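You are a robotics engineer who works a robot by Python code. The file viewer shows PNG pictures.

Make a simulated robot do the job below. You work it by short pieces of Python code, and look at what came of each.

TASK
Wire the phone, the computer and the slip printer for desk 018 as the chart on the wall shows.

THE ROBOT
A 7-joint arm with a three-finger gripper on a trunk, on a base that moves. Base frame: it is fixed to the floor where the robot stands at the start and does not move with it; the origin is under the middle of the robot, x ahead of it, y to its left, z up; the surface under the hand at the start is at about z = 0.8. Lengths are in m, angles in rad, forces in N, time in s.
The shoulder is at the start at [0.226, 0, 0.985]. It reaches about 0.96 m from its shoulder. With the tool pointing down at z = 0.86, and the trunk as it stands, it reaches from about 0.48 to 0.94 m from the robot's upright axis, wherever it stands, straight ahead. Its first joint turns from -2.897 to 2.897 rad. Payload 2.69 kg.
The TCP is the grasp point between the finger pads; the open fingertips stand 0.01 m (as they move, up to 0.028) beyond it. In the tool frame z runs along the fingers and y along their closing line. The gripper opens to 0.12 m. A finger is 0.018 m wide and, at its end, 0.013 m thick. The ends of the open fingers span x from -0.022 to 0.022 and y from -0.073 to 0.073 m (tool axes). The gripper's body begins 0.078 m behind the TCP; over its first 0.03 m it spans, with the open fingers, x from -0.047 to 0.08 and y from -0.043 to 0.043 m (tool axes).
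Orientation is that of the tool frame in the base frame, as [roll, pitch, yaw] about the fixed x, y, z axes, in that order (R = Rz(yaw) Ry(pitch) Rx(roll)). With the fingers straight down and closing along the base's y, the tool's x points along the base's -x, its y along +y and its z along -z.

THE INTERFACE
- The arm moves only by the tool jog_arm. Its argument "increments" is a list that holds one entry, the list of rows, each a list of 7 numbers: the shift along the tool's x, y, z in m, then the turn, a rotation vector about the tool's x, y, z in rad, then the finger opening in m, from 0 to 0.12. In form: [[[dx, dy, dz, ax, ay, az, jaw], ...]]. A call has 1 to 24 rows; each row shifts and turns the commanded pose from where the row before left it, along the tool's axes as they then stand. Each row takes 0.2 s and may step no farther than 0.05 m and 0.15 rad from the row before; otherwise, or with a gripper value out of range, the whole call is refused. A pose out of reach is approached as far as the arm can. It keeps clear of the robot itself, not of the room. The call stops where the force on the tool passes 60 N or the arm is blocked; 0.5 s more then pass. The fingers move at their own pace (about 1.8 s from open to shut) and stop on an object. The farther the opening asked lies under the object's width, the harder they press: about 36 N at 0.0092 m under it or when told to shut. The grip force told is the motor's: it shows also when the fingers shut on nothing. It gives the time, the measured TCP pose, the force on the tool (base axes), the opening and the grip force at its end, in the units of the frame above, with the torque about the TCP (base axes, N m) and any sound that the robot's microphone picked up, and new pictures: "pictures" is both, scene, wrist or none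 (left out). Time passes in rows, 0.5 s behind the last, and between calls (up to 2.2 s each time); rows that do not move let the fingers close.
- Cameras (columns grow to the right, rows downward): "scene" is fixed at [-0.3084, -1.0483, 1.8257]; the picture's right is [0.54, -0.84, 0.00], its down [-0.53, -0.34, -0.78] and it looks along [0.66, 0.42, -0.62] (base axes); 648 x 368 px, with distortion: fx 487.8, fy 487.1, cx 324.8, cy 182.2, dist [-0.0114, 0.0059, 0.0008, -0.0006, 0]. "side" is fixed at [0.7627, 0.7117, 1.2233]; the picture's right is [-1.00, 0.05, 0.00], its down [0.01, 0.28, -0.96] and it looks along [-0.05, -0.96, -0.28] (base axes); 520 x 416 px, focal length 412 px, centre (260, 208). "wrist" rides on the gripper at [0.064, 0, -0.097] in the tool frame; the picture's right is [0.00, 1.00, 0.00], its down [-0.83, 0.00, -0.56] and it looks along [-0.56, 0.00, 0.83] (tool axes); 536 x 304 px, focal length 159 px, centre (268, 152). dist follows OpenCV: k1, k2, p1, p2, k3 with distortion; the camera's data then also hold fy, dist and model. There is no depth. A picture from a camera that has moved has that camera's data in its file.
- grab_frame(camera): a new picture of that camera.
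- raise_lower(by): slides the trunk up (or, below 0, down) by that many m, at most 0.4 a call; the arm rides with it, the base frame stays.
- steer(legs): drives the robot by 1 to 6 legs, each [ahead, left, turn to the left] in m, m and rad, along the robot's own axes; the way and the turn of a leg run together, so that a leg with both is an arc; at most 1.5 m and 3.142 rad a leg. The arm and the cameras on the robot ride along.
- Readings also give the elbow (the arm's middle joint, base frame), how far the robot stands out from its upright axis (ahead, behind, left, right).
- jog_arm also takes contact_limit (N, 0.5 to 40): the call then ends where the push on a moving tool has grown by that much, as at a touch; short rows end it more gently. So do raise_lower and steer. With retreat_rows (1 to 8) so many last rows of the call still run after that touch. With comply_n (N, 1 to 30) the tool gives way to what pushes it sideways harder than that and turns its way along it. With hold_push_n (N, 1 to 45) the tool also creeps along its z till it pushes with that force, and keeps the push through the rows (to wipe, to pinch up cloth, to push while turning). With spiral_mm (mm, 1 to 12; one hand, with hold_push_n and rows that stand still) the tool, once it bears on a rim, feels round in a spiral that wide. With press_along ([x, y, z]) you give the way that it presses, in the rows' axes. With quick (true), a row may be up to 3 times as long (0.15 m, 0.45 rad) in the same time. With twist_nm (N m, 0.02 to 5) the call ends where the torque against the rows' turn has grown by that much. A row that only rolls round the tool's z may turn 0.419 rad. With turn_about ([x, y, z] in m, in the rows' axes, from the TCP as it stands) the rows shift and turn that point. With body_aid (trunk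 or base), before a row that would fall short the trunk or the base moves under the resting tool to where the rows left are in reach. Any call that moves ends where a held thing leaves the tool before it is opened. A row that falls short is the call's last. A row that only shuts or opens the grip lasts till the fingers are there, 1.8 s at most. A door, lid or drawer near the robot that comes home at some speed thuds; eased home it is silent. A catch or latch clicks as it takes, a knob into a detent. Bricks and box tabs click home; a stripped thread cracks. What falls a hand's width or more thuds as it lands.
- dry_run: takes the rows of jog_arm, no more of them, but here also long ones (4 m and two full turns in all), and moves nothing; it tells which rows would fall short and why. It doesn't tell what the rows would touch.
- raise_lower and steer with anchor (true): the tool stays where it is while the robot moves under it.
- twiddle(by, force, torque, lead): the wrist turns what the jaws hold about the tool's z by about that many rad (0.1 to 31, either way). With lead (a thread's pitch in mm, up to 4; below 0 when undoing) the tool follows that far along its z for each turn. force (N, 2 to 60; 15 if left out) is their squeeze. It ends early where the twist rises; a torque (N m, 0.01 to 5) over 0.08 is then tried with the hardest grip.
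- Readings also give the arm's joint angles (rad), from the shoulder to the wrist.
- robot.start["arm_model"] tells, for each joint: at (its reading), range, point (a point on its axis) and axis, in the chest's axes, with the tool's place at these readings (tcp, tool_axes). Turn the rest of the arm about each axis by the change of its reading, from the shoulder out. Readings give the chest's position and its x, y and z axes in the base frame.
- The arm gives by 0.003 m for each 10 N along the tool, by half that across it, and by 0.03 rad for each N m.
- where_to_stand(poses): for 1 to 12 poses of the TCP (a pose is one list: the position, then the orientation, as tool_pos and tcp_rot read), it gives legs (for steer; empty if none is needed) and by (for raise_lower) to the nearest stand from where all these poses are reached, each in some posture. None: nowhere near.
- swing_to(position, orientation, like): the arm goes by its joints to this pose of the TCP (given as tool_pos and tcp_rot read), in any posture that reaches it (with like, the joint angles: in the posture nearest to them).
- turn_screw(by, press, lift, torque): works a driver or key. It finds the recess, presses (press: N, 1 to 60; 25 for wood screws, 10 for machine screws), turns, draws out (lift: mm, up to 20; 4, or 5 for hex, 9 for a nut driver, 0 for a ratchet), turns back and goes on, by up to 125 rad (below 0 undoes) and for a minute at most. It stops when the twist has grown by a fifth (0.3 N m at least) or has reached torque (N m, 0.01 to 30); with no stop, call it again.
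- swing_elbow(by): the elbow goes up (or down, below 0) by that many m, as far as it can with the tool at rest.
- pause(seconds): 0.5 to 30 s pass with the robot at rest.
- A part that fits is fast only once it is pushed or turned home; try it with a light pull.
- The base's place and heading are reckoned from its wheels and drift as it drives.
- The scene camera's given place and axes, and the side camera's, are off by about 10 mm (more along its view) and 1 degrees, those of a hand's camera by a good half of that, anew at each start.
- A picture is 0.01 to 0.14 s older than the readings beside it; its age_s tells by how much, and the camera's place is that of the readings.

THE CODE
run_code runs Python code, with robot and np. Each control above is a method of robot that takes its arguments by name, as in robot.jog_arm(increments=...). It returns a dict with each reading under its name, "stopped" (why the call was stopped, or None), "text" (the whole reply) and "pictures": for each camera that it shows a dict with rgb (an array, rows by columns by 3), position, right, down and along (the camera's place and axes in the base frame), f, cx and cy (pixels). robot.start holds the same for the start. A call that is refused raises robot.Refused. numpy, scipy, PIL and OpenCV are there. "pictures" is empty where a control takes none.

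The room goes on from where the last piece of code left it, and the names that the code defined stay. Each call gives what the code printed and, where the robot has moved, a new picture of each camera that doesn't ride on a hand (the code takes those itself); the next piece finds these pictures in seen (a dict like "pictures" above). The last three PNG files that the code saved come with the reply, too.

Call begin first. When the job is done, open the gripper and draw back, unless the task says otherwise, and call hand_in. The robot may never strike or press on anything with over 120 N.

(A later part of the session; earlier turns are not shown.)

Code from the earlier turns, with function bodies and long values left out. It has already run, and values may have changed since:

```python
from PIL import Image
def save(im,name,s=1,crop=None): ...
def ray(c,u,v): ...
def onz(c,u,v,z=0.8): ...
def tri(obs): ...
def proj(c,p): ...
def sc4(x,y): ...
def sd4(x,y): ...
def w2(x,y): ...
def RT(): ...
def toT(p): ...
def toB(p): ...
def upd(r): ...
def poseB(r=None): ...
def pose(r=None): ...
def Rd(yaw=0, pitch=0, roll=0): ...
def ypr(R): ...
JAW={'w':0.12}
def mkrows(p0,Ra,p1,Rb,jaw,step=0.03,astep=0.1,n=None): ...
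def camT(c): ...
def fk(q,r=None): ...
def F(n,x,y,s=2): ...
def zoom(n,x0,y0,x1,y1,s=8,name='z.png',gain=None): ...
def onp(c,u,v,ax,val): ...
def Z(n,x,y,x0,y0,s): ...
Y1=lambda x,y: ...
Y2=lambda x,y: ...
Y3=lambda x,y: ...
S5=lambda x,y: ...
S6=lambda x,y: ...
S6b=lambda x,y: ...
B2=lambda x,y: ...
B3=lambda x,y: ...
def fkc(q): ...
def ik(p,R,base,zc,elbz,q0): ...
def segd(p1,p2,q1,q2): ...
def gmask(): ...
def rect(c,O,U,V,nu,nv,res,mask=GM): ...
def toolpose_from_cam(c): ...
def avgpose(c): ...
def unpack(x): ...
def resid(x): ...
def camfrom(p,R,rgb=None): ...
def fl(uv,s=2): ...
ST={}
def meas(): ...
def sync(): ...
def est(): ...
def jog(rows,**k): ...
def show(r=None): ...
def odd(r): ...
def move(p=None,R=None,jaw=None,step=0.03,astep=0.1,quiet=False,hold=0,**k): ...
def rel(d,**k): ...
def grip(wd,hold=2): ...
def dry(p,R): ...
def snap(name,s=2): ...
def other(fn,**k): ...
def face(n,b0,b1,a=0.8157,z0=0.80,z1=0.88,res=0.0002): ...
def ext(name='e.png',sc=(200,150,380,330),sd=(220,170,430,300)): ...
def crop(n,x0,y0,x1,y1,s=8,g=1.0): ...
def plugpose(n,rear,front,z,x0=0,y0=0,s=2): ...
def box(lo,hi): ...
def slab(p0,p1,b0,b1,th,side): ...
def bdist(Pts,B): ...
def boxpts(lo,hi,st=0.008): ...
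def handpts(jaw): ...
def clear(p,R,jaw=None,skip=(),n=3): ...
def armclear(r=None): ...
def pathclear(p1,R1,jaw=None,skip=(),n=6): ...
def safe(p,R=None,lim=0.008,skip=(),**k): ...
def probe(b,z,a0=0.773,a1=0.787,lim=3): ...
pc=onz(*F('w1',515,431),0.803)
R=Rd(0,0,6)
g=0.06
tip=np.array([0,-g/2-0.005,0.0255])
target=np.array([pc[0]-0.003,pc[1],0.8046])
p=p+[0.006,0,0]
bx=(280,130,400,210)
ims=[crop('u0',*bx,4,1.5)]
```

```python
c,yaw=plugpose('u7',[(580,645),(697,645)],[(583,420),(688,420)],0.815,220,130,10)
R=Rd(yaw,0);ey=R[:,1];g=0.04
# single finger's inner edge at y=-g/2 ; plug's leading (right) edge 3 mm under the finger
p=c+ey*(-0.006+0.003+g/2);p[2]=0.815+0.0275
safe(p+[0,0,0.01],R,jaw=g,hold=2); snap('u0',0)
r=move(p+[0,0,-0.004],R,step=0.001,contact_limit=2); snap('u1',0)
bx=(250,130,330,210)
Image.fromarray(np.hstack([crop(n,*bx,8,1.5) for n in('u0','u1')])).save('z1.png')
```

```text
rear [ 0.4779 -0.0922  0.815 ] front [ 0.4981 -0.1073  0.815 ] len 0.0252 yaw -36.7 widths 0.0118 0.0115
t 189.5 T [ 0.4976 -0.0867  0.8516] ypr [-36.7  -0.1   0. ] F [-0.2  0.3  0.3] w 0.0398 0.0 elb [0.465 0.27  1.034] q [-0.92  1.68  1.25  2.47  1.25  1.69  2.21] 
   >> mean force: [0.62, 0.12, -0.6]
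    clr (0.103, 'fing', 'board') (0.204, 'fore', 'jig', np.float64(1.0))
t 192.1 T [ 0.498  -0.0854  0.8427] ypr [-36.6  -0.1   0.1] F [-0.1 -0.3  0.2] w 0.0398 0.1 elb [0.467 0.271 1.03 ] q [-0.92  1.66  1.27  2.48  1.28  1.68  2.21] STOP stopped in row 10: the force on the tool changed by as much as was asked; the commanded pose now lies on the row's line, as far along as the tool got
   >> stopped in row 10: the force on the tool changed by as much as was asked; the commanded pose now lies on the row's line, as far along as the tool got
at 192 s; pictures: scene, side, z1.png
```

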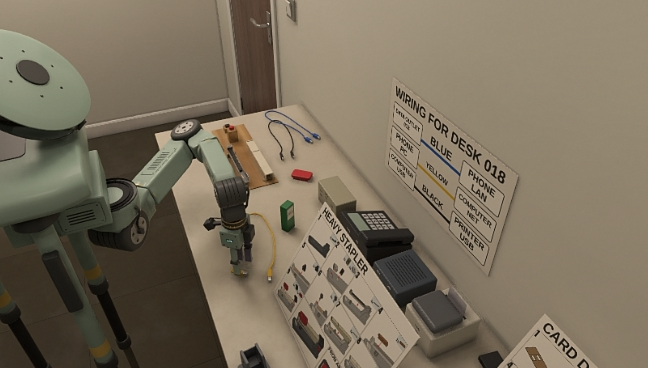

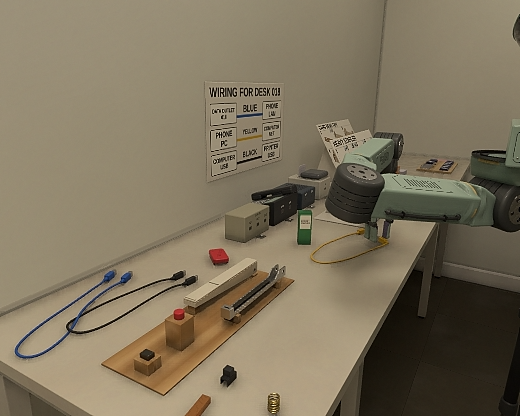

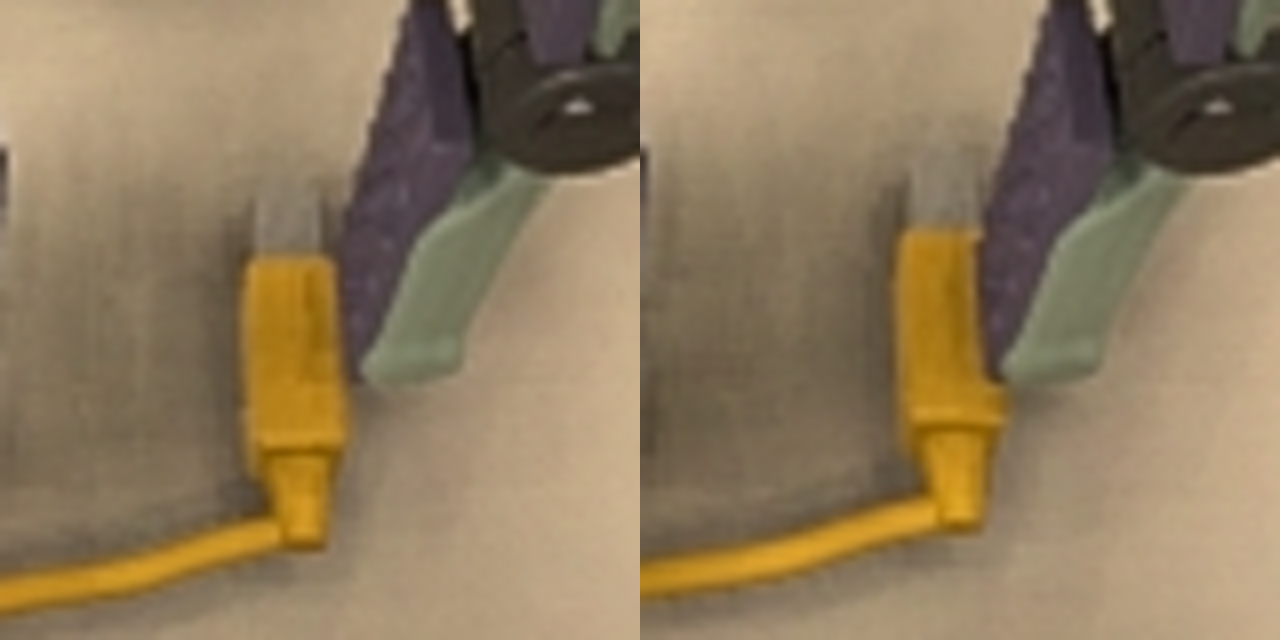

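```python
p0=est()[0];ims=[crop('u1',*bx,5,1.5)]
for i,(u,dz) in enumerate([(0.0,-0.0006),(0.004,-0.0006),(0.009,-0.0018),(0.013,-0.0042),(0.017,-0.008)]):
    move(p0-ey*u+[0,0,dz],R,step=0.0012,hold=1);snap('u%d'%(i+2),0);ims.append(crop('u%d'%(i+2),*bx,5,1.5))
Image.fromarray(np.vstack([np.hstack(ims[:3]),np.hstack(ims[3:])])).save('z1.png')
```

```text
t 192.7 T [ 0.4995 -0.0847  0.8427] ypr [-36.6   0.4  -0.2] F [ 0.4  0.5 -0.1] w 0.0398 0.1 elb [0.462 0.272 1.027] q [-0.93  1.66  1.27  2.48  1.28  1.68  2.21] 
t 193.8 T [ 0.4957 -0.0888  0.8424] ypr [-36.6   0.3  -0.1] F [ 0.6 -1.1 -0.4] w 0.0398 0.0 elb [0.465 0.27  1.03 ] q [-0.92  1.66  1.27  2.49  1.28  1.67  2.2 ] 
t 195.1 T [ 0.4926 -0.0933  0.8425] ypr [-36.7   0.3   0. ] F [ 0.1 -0.2  0.3] w 0.0398 0.1 elb [0.471 0.267 1.034] q [-0.9   1.67  1.27  2.49  1.28  1.66  2.17] 
t 196.4 T [ 0.4898 -0.0956  0.8385] ypr [-36.6   0.2  -0.1] F [ 1.3 -0.6 -0.2] w 0.0398 0.0 elb [0.473 0.264 1.029] q [-0.89  1.67  1.28  2.5   1.28  1.66  2.16] 
t 197.7 T [ 0.4894 -0.1001  0.8344] ypr [-36.8  -0.3  -0.2] F [-0.9 -0.8 -0.6] w 0.0398 0.0 elb [0.475 0.261 1.027] q [-0.88  1.67  1.3   2.5   1.29  1.66  2.15]
at 198 s; pictures: scene, side, z1.png
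```

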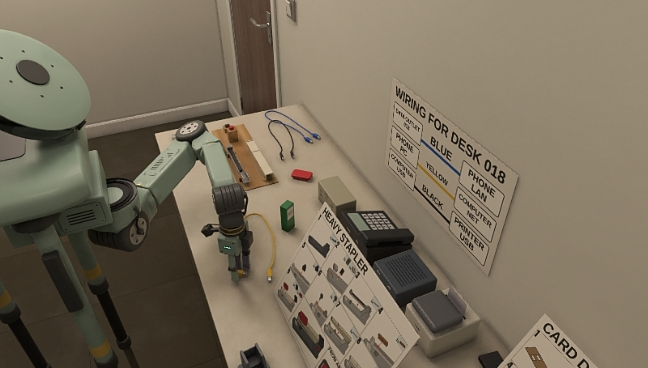

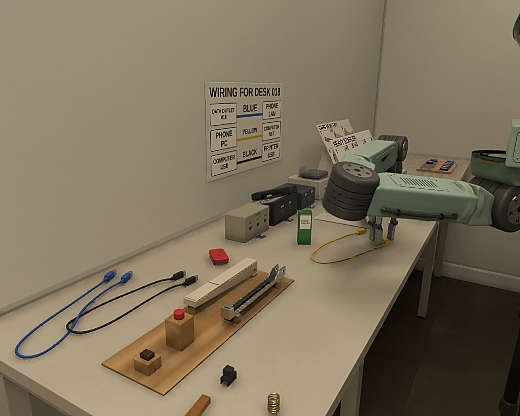

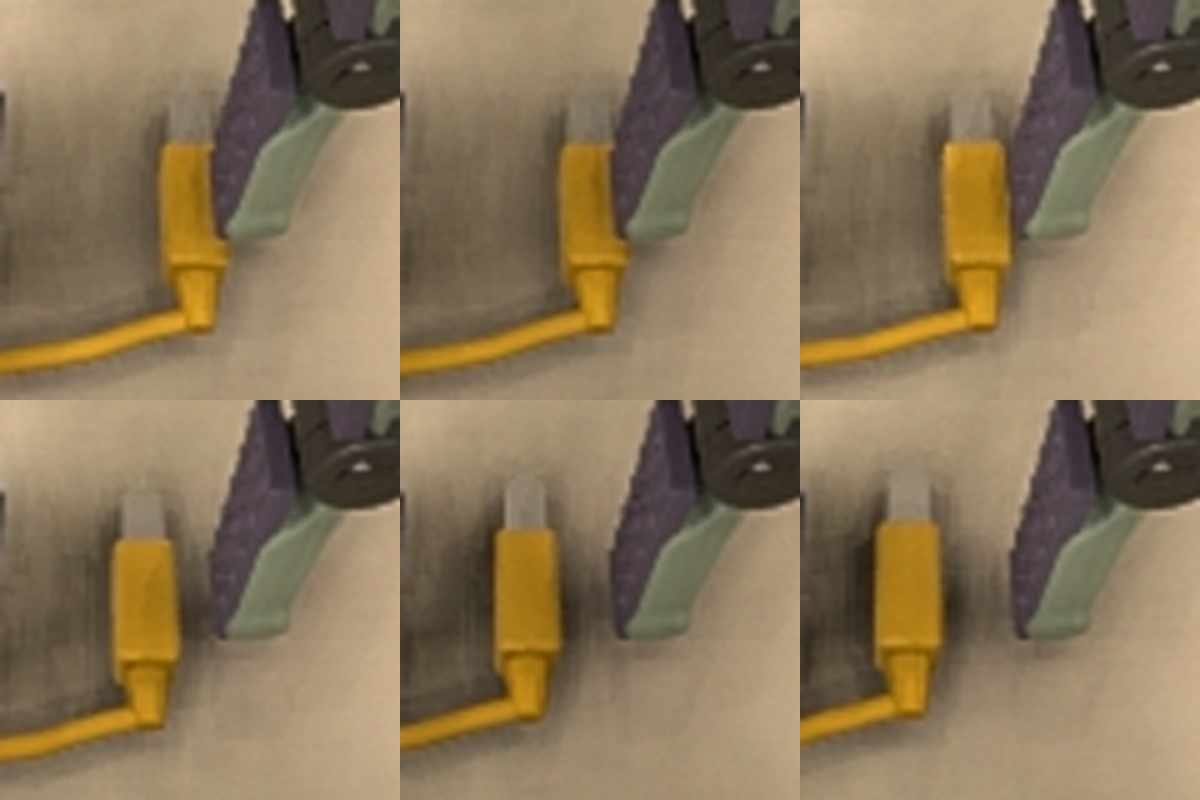

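```python
import re
def meanF(r):
    m=re.search(r'mean force: (\[.*?\])',r['text']); return RT().T@np.array(eval(m.group(1))) if m else None
def still(n=4):
    return meanF(jog([[0,0,0,0,0,0,JAW['w']]]*n))
def pressdown(F=2.0,maxd=0.004):
    d=0
    while d<maxd:
        r=jog(mkrows(*est(),est()[0]+[0,0,-0.0005],est()[1],JAW['w'])+[[0,0,0,0,0,0,JAW['w']]]*5); d+=0.0005
        f=meanF(r); print('  press',ST['pm'][2].round(4),f.round(1))
        if f[2]>F: return True
    return False
rel([0,0,0.012],quiet=True)
move(p0+ey*0.001+[0,0,0.003],R,quiet=True,hold=2)
move(p0+ey*0.001+[0,0,0.0003],R,quiet=True,hold=2)
pressdown(2.0); snap('u1',0)
p0=est()[0];ims=[crop('u1',*bx,5,1.5)]
for i,(u,dz) in enumerate([(0.003,0),(0.006,0),(0.009,-0.001),(0.013,-0.0035),(0.018,-0.008)]):
    move(p0-ey*u+[0,0,dz],R,step=0.0012,hold=3);snap('u%d'%(i+2),0);ims.append(crop('u%d'%(i+2),*bx,5,1.5))
Image.fromarray(np.vstack([np.hstack(ims[:3]),np.hstack(ims[3:])])).save('z1.png')
```

```text
t 199.0 T [ 0.4993 -0.0861  0.8447] ypr [-36.7   0.3  -0.1] F [-0.4 -0.4  0.5] w 0.0398 0.0 elb [0.467 0.27  1.031] q [-0.92  1.66  1.26  2.48  1.27  1.68  2.21] 
   >> mean force: [0.72, -0.46, -0.04]
t 199.7 T [ 0.4989 -0.0844  0.8439] ypr [-36.8   0.2  -0.1] F [-0.7 -0.2  0.6] w 0.0398 0.0 elb [0.464 0.273 1.029] q [-0.92  1.66  1.27  2.48  1.28  1.68  2.21] 
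   >> mean force: [0.62, -0.11, 0.03]
  press 0.8432 [ 1.  -0.4  2.4]
t 202.3 T [ 0.4963 -0.0864  0.8424] ypr [-36.7  -0.4   0.2] F [-0.4  0.4  2. ] w 0.0398 0.1 elb [0.467 0.271 1.028] q [-0.91  1.67  1.27  2.48  1.27  1.68  2.2 ] 
   >> mean force: [-0.22, 0.31, 1.64]
t 203.6 T [ 0.4956 -0.0885  0.843 ] ypr [-36.6  -0.4   0.2] F [0.1 0.2 0. ] w 0.0398 0.1 elb [0.47  0.268 1.028] q [-0.91  1.67  1.27  2.48  1.27  1.68  2.19] 
   >> mean force: [-0.27, 0.42, -0.41]
t 204.9 T [ 0.4932 -0.0905  0.8418] ypr [-36.7  -0.    0. ] F [-0.5 -0.5  0.6] w 0.0398 0.0 elb [0.467 0.272 1.03 ] q [-0.9   1.66  1.27  2.49  1.28  1.67  2.18] 
   >> mean force: [-0.16, 0.24, 0.04]
t 206.6 T [ 0.4892 -0.095   0.8396] ypr [-36.7  -0.    0. ] F [ 0.1 -0.2  0.7] w 0.0398 0.1 elb [0.475 0.264 1.029] q [-0.89  1.67  1.28  2.5   1.28  1.66  2.16] 
   >> mean force: [-0.11, -0.01, -0.03]
t 208.5 T [ 0.4866 -0.0992  0.8338] ypr [-36.7  -0.    0.1] F [ 0.1 -0.1  0.4] w 0.0398 0.0 elb [0.476 0.261 1.032] q [-0.88  1.66  1.29  2.5   1.29  1.66  2.14] 
   >> mean force: [-0.17, 0.25, 0.08]
at 209 s; pictures: scene, side, z1.png
```

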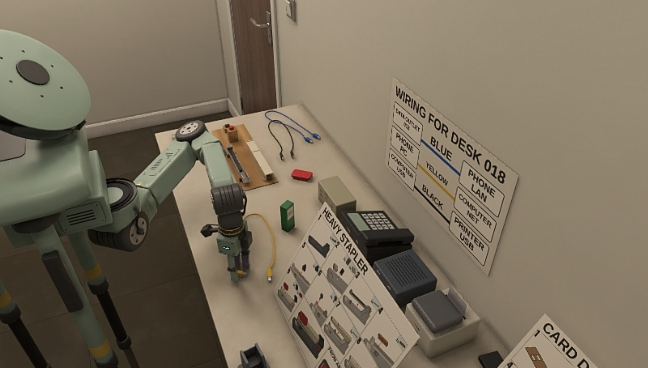

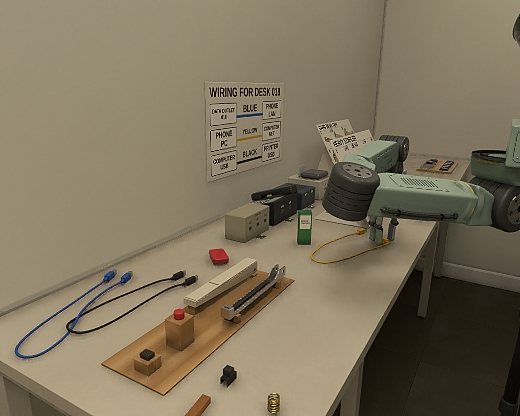

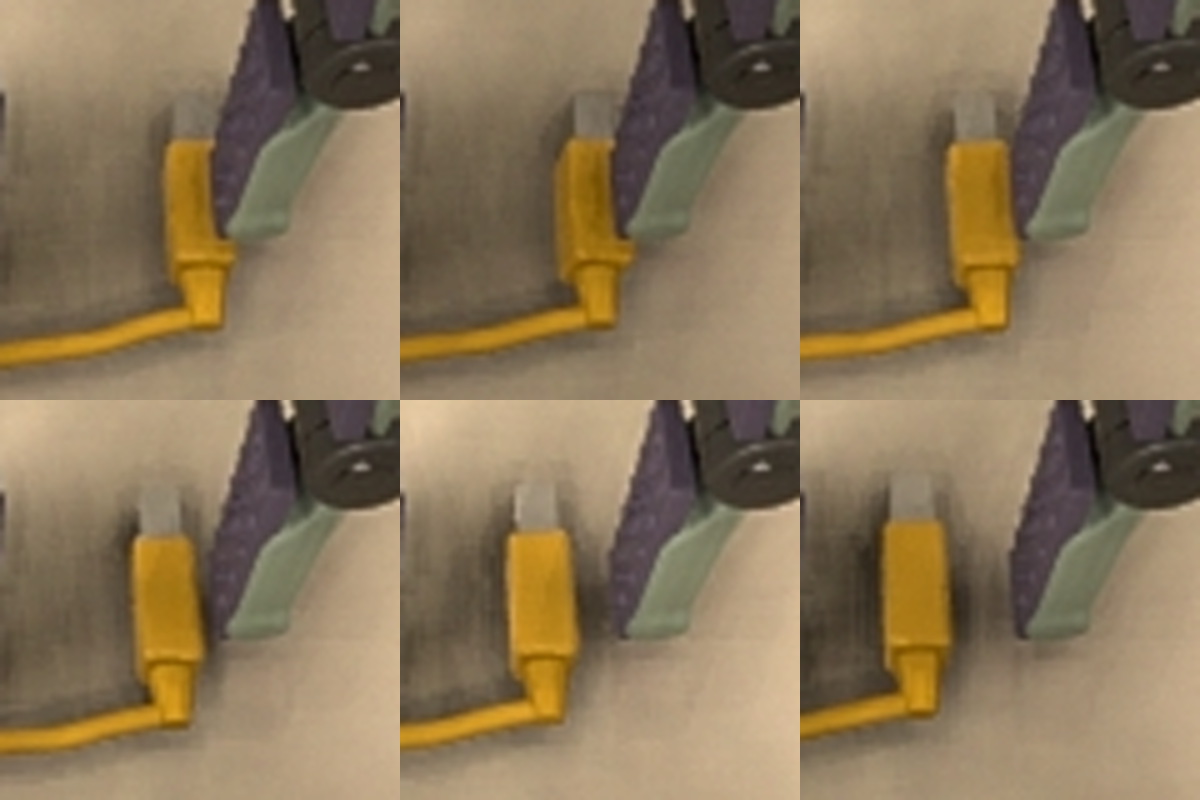

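```python
def path(pts,R=None,step=0.0012,**k):
    p,Ra=est();rows=[]
    for q in pts:
        rows+=mkrows(p,Ra,np.array(q),Ra,JAW['w'],step);p=np.array(q)
    for i in range(0,len(rows),24):
        r=jog(rows[i:i+24],**k)
        if r['stopped']: break
    show(r);return r
c,yaw=plugpose('u6',[(87,250),(150,248)],[(85,121),(143,121)],0.815,250,130,5)
R=Rd(yaw,0);ey=R[:,1]
p=c+ey*(-0.006+0.0042+g/2);p[2]=0.8445
rel([0,0,0.013],quiet=True)
move(p+[0,0,0.002],R,quiet=True);move(p,R,quiet=True)
pressdown(2.0); snap('u1',0)
p0=est()[0]
path([p0-ey*u+[0,0,dz] for u,dz in [(0.003,-0.0003),(0.006,-0.0013),(0.009,-0.003),(0.012,-0.0055),(0.015,-0.008),(0.02,-0.009)]],step=0.002); snap('u2',0)
Image.fromarray(np.hstack([crop(n,*bx,8,1.5) for n in('u1','u2')])).save('z1.png')
```

```text
rear [ 0.4738 -0.0926  0.815 ] front [ 0.4951 -0.1078  0.815 ] len 0.0262 yaw -35.4 widths 0.0109 0.0111
  press 0.8436 [-0.5  0.3  0. ]
  press 0.8436 [ 0.   0.3 -0.2]
  press 0.8433 [ 0.4 -0.2 -0.2]
  press 0.843 [ 0.2 -0.2  0. ]
  press 0.8425 [0.3 0.1 1.9]
  press 0.8416 [-0.1 -0.7  4.7]
t 221.1 T [ 0.4842 -0.1016  0.8334] ypr [-35.4   0.    0.1] F [ 0.2 -0.2  0.4] w 0.0398 0.1 elb [0.48  0.256 1.032] q [-0.87  1.67  1.3   2.51  1.29  1.65  2.1 ]
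at 221 s; pictures: scene, side, z1.png
```

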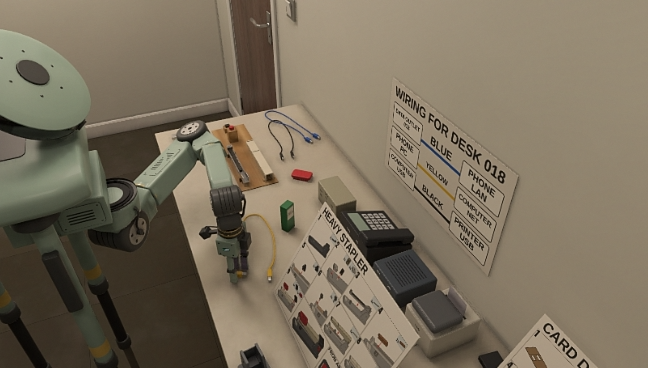

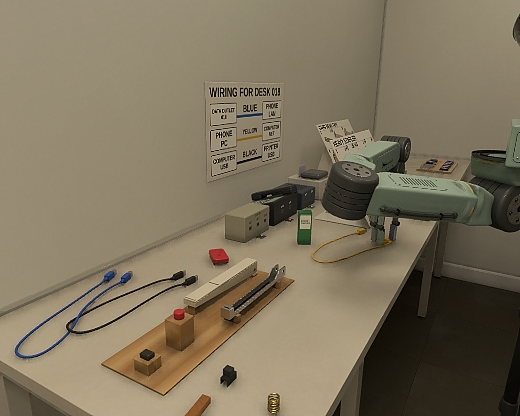

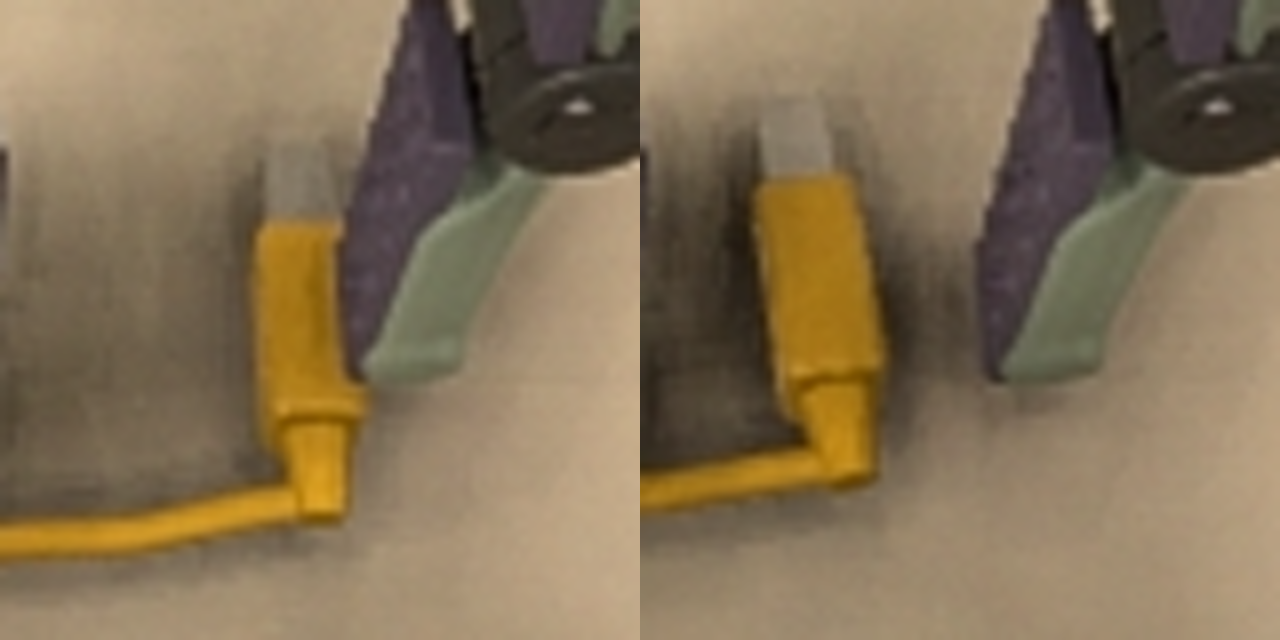

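```python
c,yaw=plugpose('u2',[(140,370),(245,362)],[(122,182),(212,176)],0.815,250,130,8)
R=Rd(yaw,0);ey=R[:,1]
p=c+ey*(-0.006+0.005+g/2);p[2]=0.8435
rel([0,0,0.013],quiet=True)
move(p+[0,0,0.002],R,quiet=True);move(p,R,quiet=True)
pressdown(3.0); snap('u1',0)
ims=[crop('u1',*bx,4,1.5)]
for i,(du,dz) in enumerate([(0.002,0),(0.002,-0.0004),(0.002,-0.0008),(0.002,-0.001),(0.002,-0.0012),(0.002,-0.0015),(0.002,-0.002)]):
    r=jog([[0,-du,-dz,0,0,0,g]]+[[0,0,0,0,0,0,g]]*4);print(ST['pm'],meanF(r).round(1));snap('u%d'%(i+2),0);ims.append(crop('u%d'%(i+2),*bx,4,1.5))
Image.fromarray(np.vstack([np.hstack(ims[:4]),np.hstack(ims[4:])])).save('z1.png')
```

```text
rear [ 0.4732 -0.0978  0.815 ] front [ 0.4946 -0.1096  0.815 ] len 0.0245 yaw -28.9 widths 0.0115 0.0108
  press 0.8433 [ 0.2 -0.2  0.1]
  press 0.8421 [0.2 0.2 2.6]
  press 0.8421 [-0.1  0.4  2.6]
  press 0.8421 [ 0.  -0.   2.4]
  press 0.8423 [-0.2 -0.6  5. ]
[ 0.4923 -0.0881  0.8416] [-0.2 -0.3  5.2]
[ 0.4902 -0.0922  0.8414] [-0.2  0.1  3.9]
[ 0.4898 -0.0929  0.8398] [-0.2 -0.4  4.4]
[ 0.4892 -0.0948  0.8395] [-0.2 -0.3  3.8]
[ 0.4878 -0.0965  0.8388] [-0.  -0.4  3.4]
[ 0.4879 -0.0981  0.8371] [ 0.2 -0.   3.4]
[ 0.4864 -0.0996  0.8362] [ 1.1 -1.4  4. ]
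at 237 s; pictures: scene, side, z1.png
```

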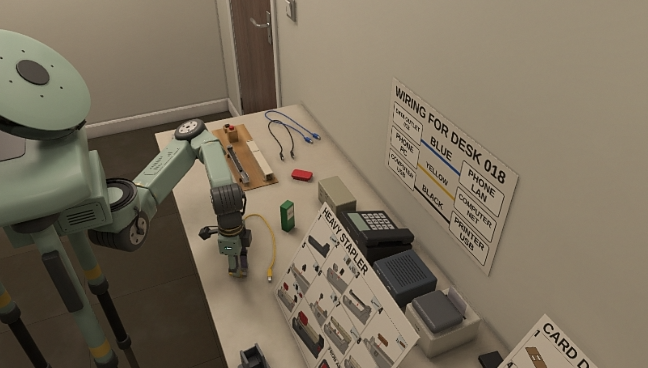

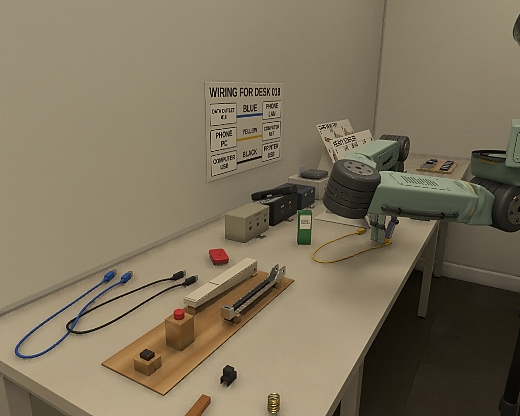

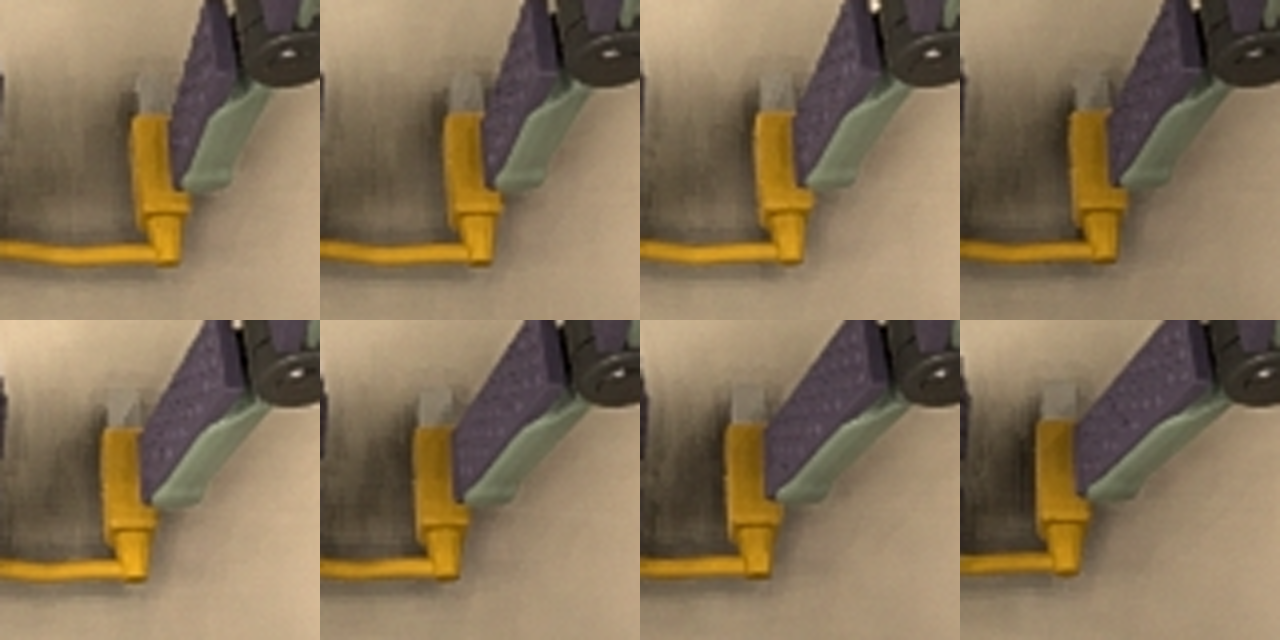

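```python
path([est()[0]+ey*0.012+[0,0,0.008],est()[0]+ey*0.012+[0,0,0.025]],step=0.004)
snap('u7',0); zoom('u7',220,130,320,230,10,'z1.png',99.9)
```

```text
t 239.3 T [ 0.4904 -0.0899  0.8591] ypr [-28.9   0.   -0. ] F [ 0.6 -0.1  0.1] w 0.0398 0.0 elb [0.465 0.266 1.043] q [-0.91  1.7   1.22  2.48  1.22  1.68  2.05]
at 239 s; pictures: scene, side, z1.png
```

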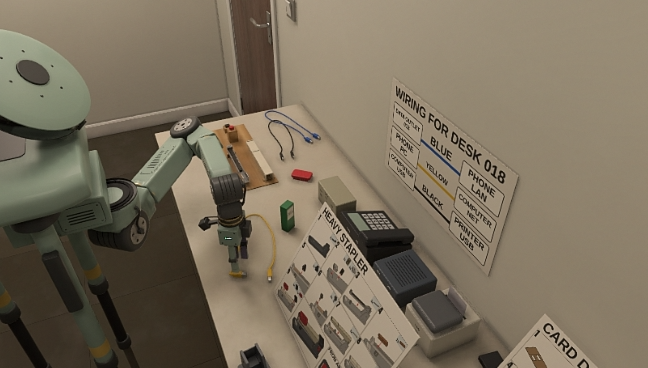

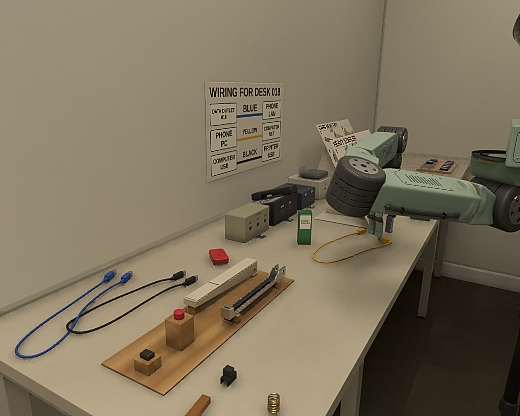

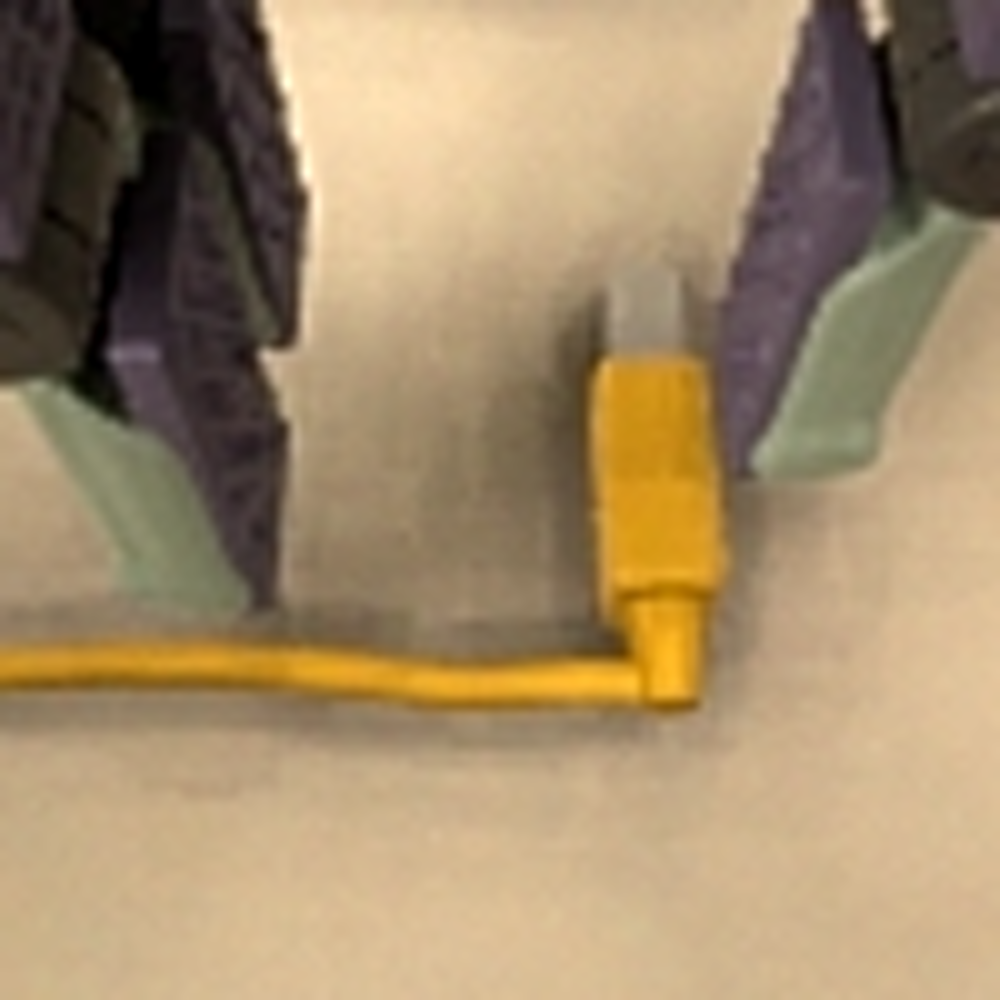

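```python
c,yaw=plugpose('u7',[(615,585),(728,578)],[(598,360),(706,357)],0.815,220,130,10)
R=Rd(yaw+90,0);d=-R[:,0]
p=c+d*(0.006-0.0045)-R@np.array([0.022,0.0065,0]);p[2]=0.8445
rel([0,0,0.01],quiet=True)
safe(p+[0,0,0.015],R,jaw=0.0,hold=4);move(p,R,quiet=True,step=0.008)
pressdown(2.5); snap('u1',0)
bx=(225,150,305,230)
ims=[crop('u1',*bx,4,1.5)]
for i,(du,dz) in enumerate([(0.002,0),(0.002,-0.0002),(0.002,-0.0005),(0.002,-0.0008),(0.002,-0.0012),(0.002,-0.0015),(0.003,-0.002)]):
    r=jog([[-du,0,-dz,0,0,0,0]]+[[0,0,0,0,0,0,0]]*4);print(ST['pm'],meanF(r).round(1));snap('u%d'%(i+2),0);ims.append(crop('u%d'%(i+2),*bx,4,1.5))
Image.fromarray(np.vstack([np.hstack(ims[:4]),np.hstack(ims[4:])])).save('z1.png')
```

```text
rear [ 0.4721 -0.0985  0.815 ] front [ 0.4946 -0.1102  0.815 ] len 0.0253 yaw -27.3 widths 0.0114 0.0118
t 243.9 T [ 0.5    -0.0863  0.8583] ypr [62.6  0.2  0. ] F [ 0.1 -0.2 -0.8] w 0.0 27.3 elb [0.437 0.266 1.116] q [-0.98  1.92  1.3   2.45  1.15  1.47  0.57] 
   >> mean force: [0.11, -0.01, 0.05]
    clr (0.108, 'fing', 'board') (0.219, 'fore', 'board', np.float64(0.0))
  press 0.8436 [0.2 0.2 0.1]
  press 0.8414 [-0.1 -0.1  0.1]
  press 0.8411 [ 0.2 -0.1 -0.2]
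  press 0.8411 [ 0.   0.1 -0.1]
  press 0.8411 [-0.2  0.2  0.3]
  press 0.8412 [0.  0.2 0.6]
  press 0.8411 [0.2 0.2 2.9]
[ 0.4995 -0.0848  0.8397] [-0.2 -1.3  2.9]
[ 0.502  -0.0826  0.8408] [ 0.2 -0.6  3.8]
[ 0.5022 -0.0816  0.8412] [0.5 0.3 5.8]
[ 0.5034 -0.0785  0.8405] [0.3 0.8 5.2]
[ 0.5048 -0.0762  0.8398] [0.8 2.4 6.5]
[ 0.5058 -0.0748  0.8357] [0.1 0.3 0.1]
[ 0.5069 -0.0731  0.8337] [ 0.2 -0.4  0.1]
at 261 s; pictures: scene, side, z1.png
```

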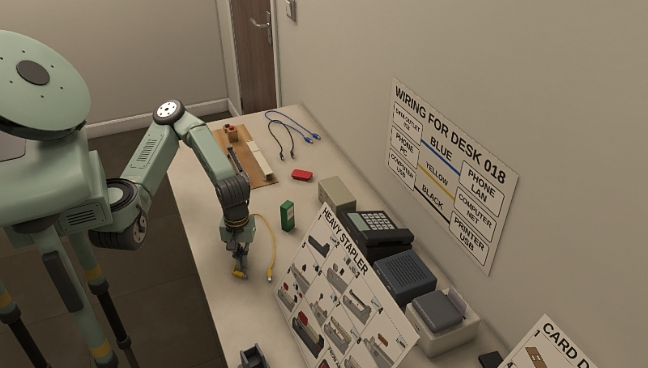

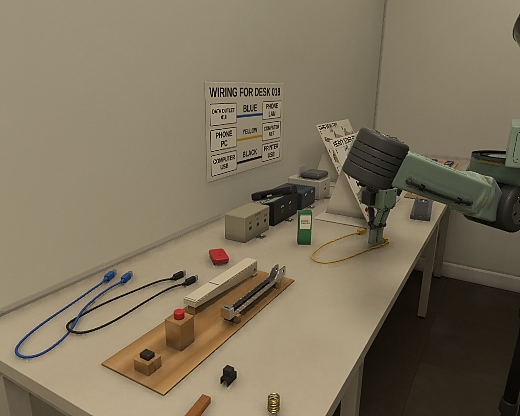

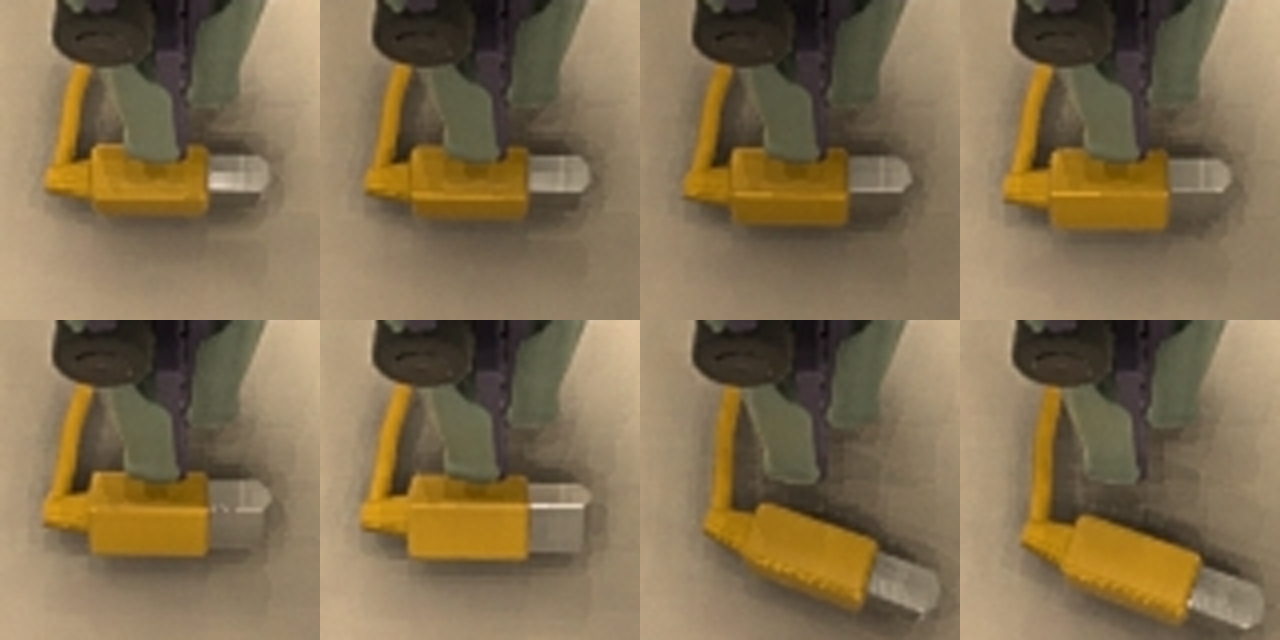

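```python
rel([0,0,0.025],quiet=True); snap('u7',0); zoom('u7',225,160,325,260,10,'z1.png',99.9)
```

```text
at 262 s; pictures: scene, side, z1.png
```

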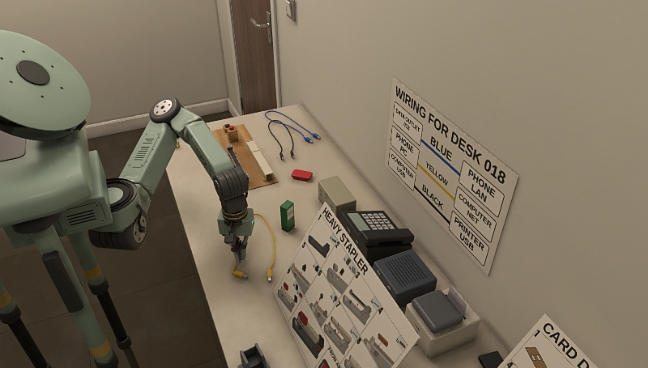

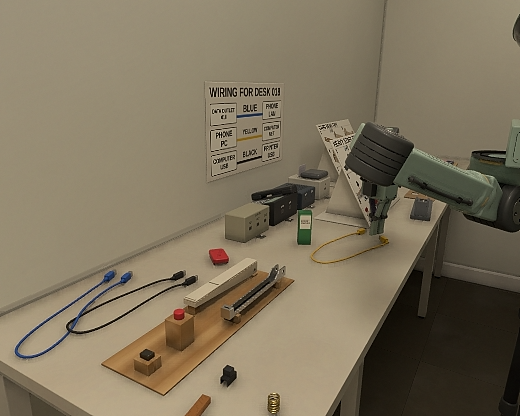

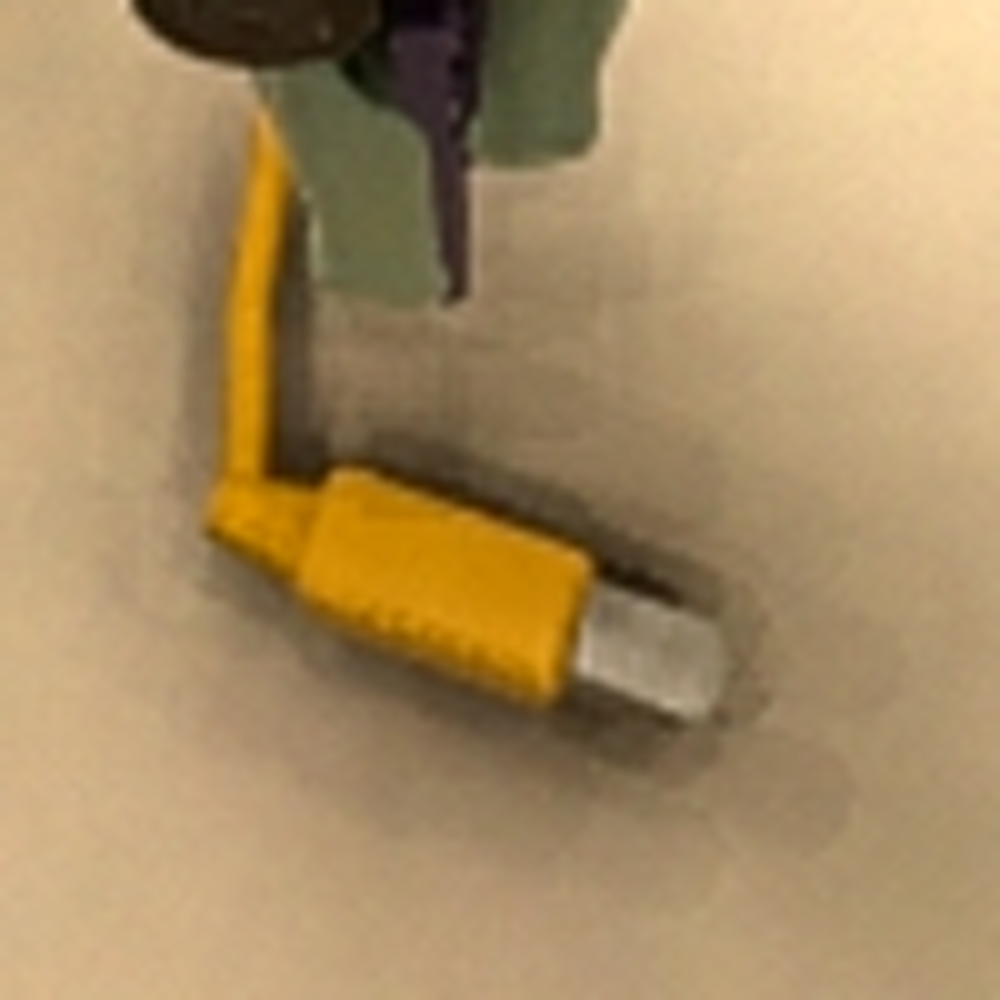

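```python
c,yaw=plugpose('u7',[(337,466),(297,575)],[(597,555),(555,680)],0.815,225,160,10)
def tipover(c,yawtool,w=0.012,hgt=0.015,ov=0.0045,Ft=1.5,n=11,du=0.0016,bx=(225,150,305,230)):
    R=Rd(yawtool,0);d=-R[:,0]
    p=c+d*(w/2-ov)-R@np.array([0.022,0.0065,0]);p[2]=0.8+hgt+0.0277
    safe(p+[0,0,0.012],R,jaw=0.0,hold=2,quiet=True);move(p,R,quiet=True,step=0.006)
    f0=still(8)[2]
    if f0>0.7: f0=0
    for k in range(12):
        f=meanF(jog([[0,0,0.0004,0,0,0,0]]+[[0]*7]*6))[2]-f0
        if f>Ft*0.7: break
    print('contact',k,ST['pm'],f)
    ims=[];snap('u',0);ims.append(crop('u',*bx,4,1.5));rr=np.hypot(ov,hgt);u=-ov
    for i in range(n):
        u2=min(u+du,rr*0.9);geo=np.sqrt(rr**2-u**2)-np.sqrt(rr**2-u2**2);u=u2
        dz=geo+np.clip((Ft-f)/3300*0.8,-0.0008,0.0005)
        f=meanF(jog([[-du,0,dz,0,0,0,0]]+[[0]*7]*6))[2]-f0
        print('  u %.4f dz %.4f F %.1f'%(u,dz,f),ST['pm']);snap('u',0);ims.append(crop('u',*bx,4,1.5))
    while len(ims)%4: ims.append(ims[-1]*0)
    Image.fromarray(np.vstack([np.hstack(ims[i:i+4]) for i in range(0,len(ims),4)])).save('z1.png')
tipover(c,yaw+90)
```

```text
rear [ 0.4788 -0.098   0.815 ] front [ 0.496 -0.116  0.815] len 0.0248 yaw -46.4 widths 0.0101 0.0112
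t 263.4 T [ 0.5092 -0.0962  0.8527] ypr [43.7  0.1  0.2] F [ 0.6 -0.6 -0.2] w 0.0 27.9 elb [0.457 0.261 1.096] q [-0.93  1.86  1.32  2.43  1.19  1.52  0.87] 
   >> mean force: [0.3, -0.05, -0.2]
contact 7 [ 0.5097 -0.0955  0.8408] 2.21
  u -0.0029 dz -0.0006 F 0.3 [ 0.5099 -0.0937  0.8403]
  u -0.0013 dz 0.0001 F -0.1 [ 0.5119 -0.094   0.8415]
  u 0.0003 dz 0.0003 F 2.3 [ 0.5123 -0.0933  0.8398]
  u 0.0019 dz -0.0001 F 2.8 [ 0.5139 -0.0919  0.8406]
  u 0.0035 dz -0.0000 F 0.6 [ 0.5159 -0.0902  0.8391]
  u 0.0051 dz 0.0007 F -0.0 [ 0.5156 -0.0892  0.8396]
  u 0.0067 dz 0.0010 F 0.1 [ 0.5175 -0.0883  0.8379]
  u 0.0083 dz 0.0012 F 0.1 [ 0.5176 -0.0866  0.8376]
  u 0.0099 dz 0.0015 F -0.0 [ 0.5192 -0.0863  0.8365]
  u 0.0115 dz 0.0019 F 0.0 [ 0.5212 -0.0846  0.8342]
  u 0.0131 dz 0.0024 F 0.3 [ 0.5229 -0.0841  0.8327]
at 294 s; pictures: scene, side, z1.png
```

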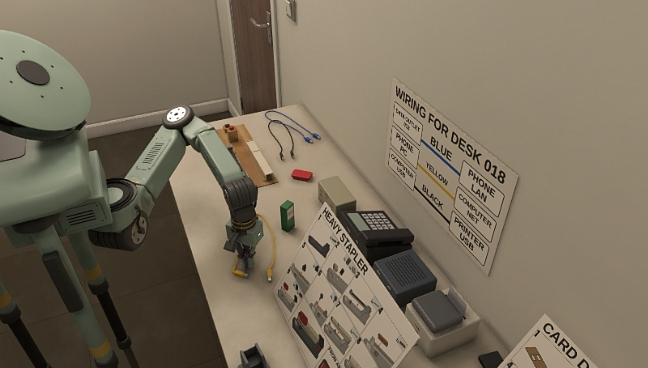

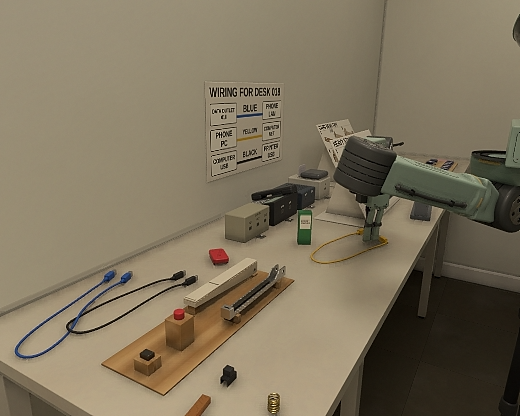

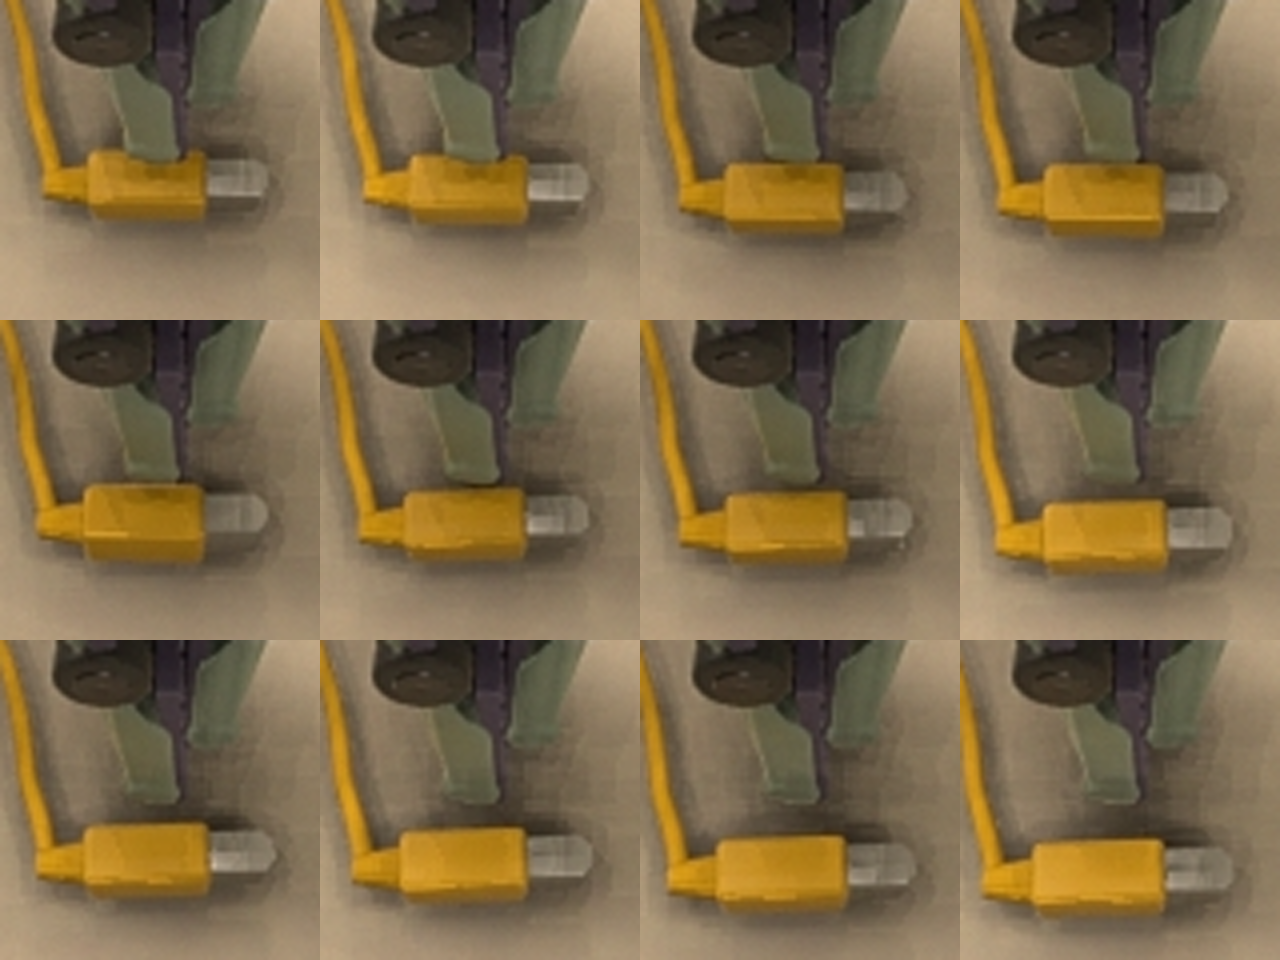

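```python
c,yaw=plugpose('u',[(1037-960,845-640),(1033-960,893-640)],[(1163-960,840-640),(1166-960,891-640)],0.815,225,150,4)
def tipover(c,yawtool,w=0.012,hgt=0.015,ov=0.0058,Ft=3,steps=None,bx=(225,150,305,230)):
    R=Rd(yawtool,0);d=-R[:,0]
    p=c+d*(w/2-ov)-R@np.array([0.022,0.0065,0]);p[2]=0.8+hgt+0.027
    if est()[0][2]<p[2]+0.005: move([*est()[0][:2],p[2]+0.008],quiet=True)
    safe(p+[0,0,0.008],R,jaw=0.0,quiet=True);move(p,R,quiet=True,step=0.006)
    for k in range(12):
        f=meanF(jog([[0,0,0.0004,0,0,0,0]]+[[0]*7]*5))[2]
        if f>Ft: break
    print('contact',k,ST['pm'],f)
    ims=[];snap('u',0);ims.append(crop('u',*bx,4,1.5))
    for du,dz in steps:
        f=meanF(jog([[-du/1000,0,dz/1000,0,0,0,0]]+[[0]*7]*4))
        print('  ',du,dz,f.round(1),ST['pm']);snap('u',0);ims.append(crop('u',*bx,4,1.5))
    while len(ims)%4: ims.append(ims[-1]*0)
    Image.fromarray(np.vstack([np.hstack(ims[i:i+4]) for i in range(0,len(ims),4)])).save('z1.png')
tipover(c,yaw+90,steps=[(2,0),(2,0.1),(2,0.3),(2,0.4),(1.5,0.4),(1.5,0.5),(1,0.4),(1,0.5),(1,0.6),(1,0.7),(3,1)])
```

```text
rear [ 0.4808 -0.0953  0.815 ] front [ 0.4987 -0.1127  0.815 ] len 0.0250 yaw -44.3 widths 0.009 0.0096
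contact 6 [ 0.5098 -0.0919  0.8403] 5.37
   2 0 [-0.9 -0.8  5.3] [ 0.5106 -0.0911  0.8414]
   2 0.1 [-1.2  0.2  6.3] [ 0.5127 -0.0889  0.8406]
   2 0.3 [-0.3  1.1  5.4] [ 0.5142 -0.087   0.8415]
   2 0.4 [1.  0.1 4.2] [ 0.5155 -0.086   0.8411]
   1.5 0.4 [1.2 2.  6.2] [ 0.517  -0.0842  0.8393]
   1.5 0.5 [0.5 1.3 3.5] [ 0.5174 -0.0844  0.8394]
   1 0.4 [-0.1  0.3 -0. ] [ 0.5187 -0.0821  0.838 ]
   1 0.5 [ 0.1 -0.1  0.2] [ 0.5191 -0.0827  0.8363]
   1 0.6 [0.3 0.1 0.3] [ 0.5196 -0.0828  0.8358]
   1 0.7 [-0.2 -0.2  0.2] [ 0.5203 -0.0818  0.8353]
   3 1 [ 0.1  0.2 -0.1] [ 0.522  -0.0776  0.8338]
at 318 s; pictures: scene, side, z1.png
```

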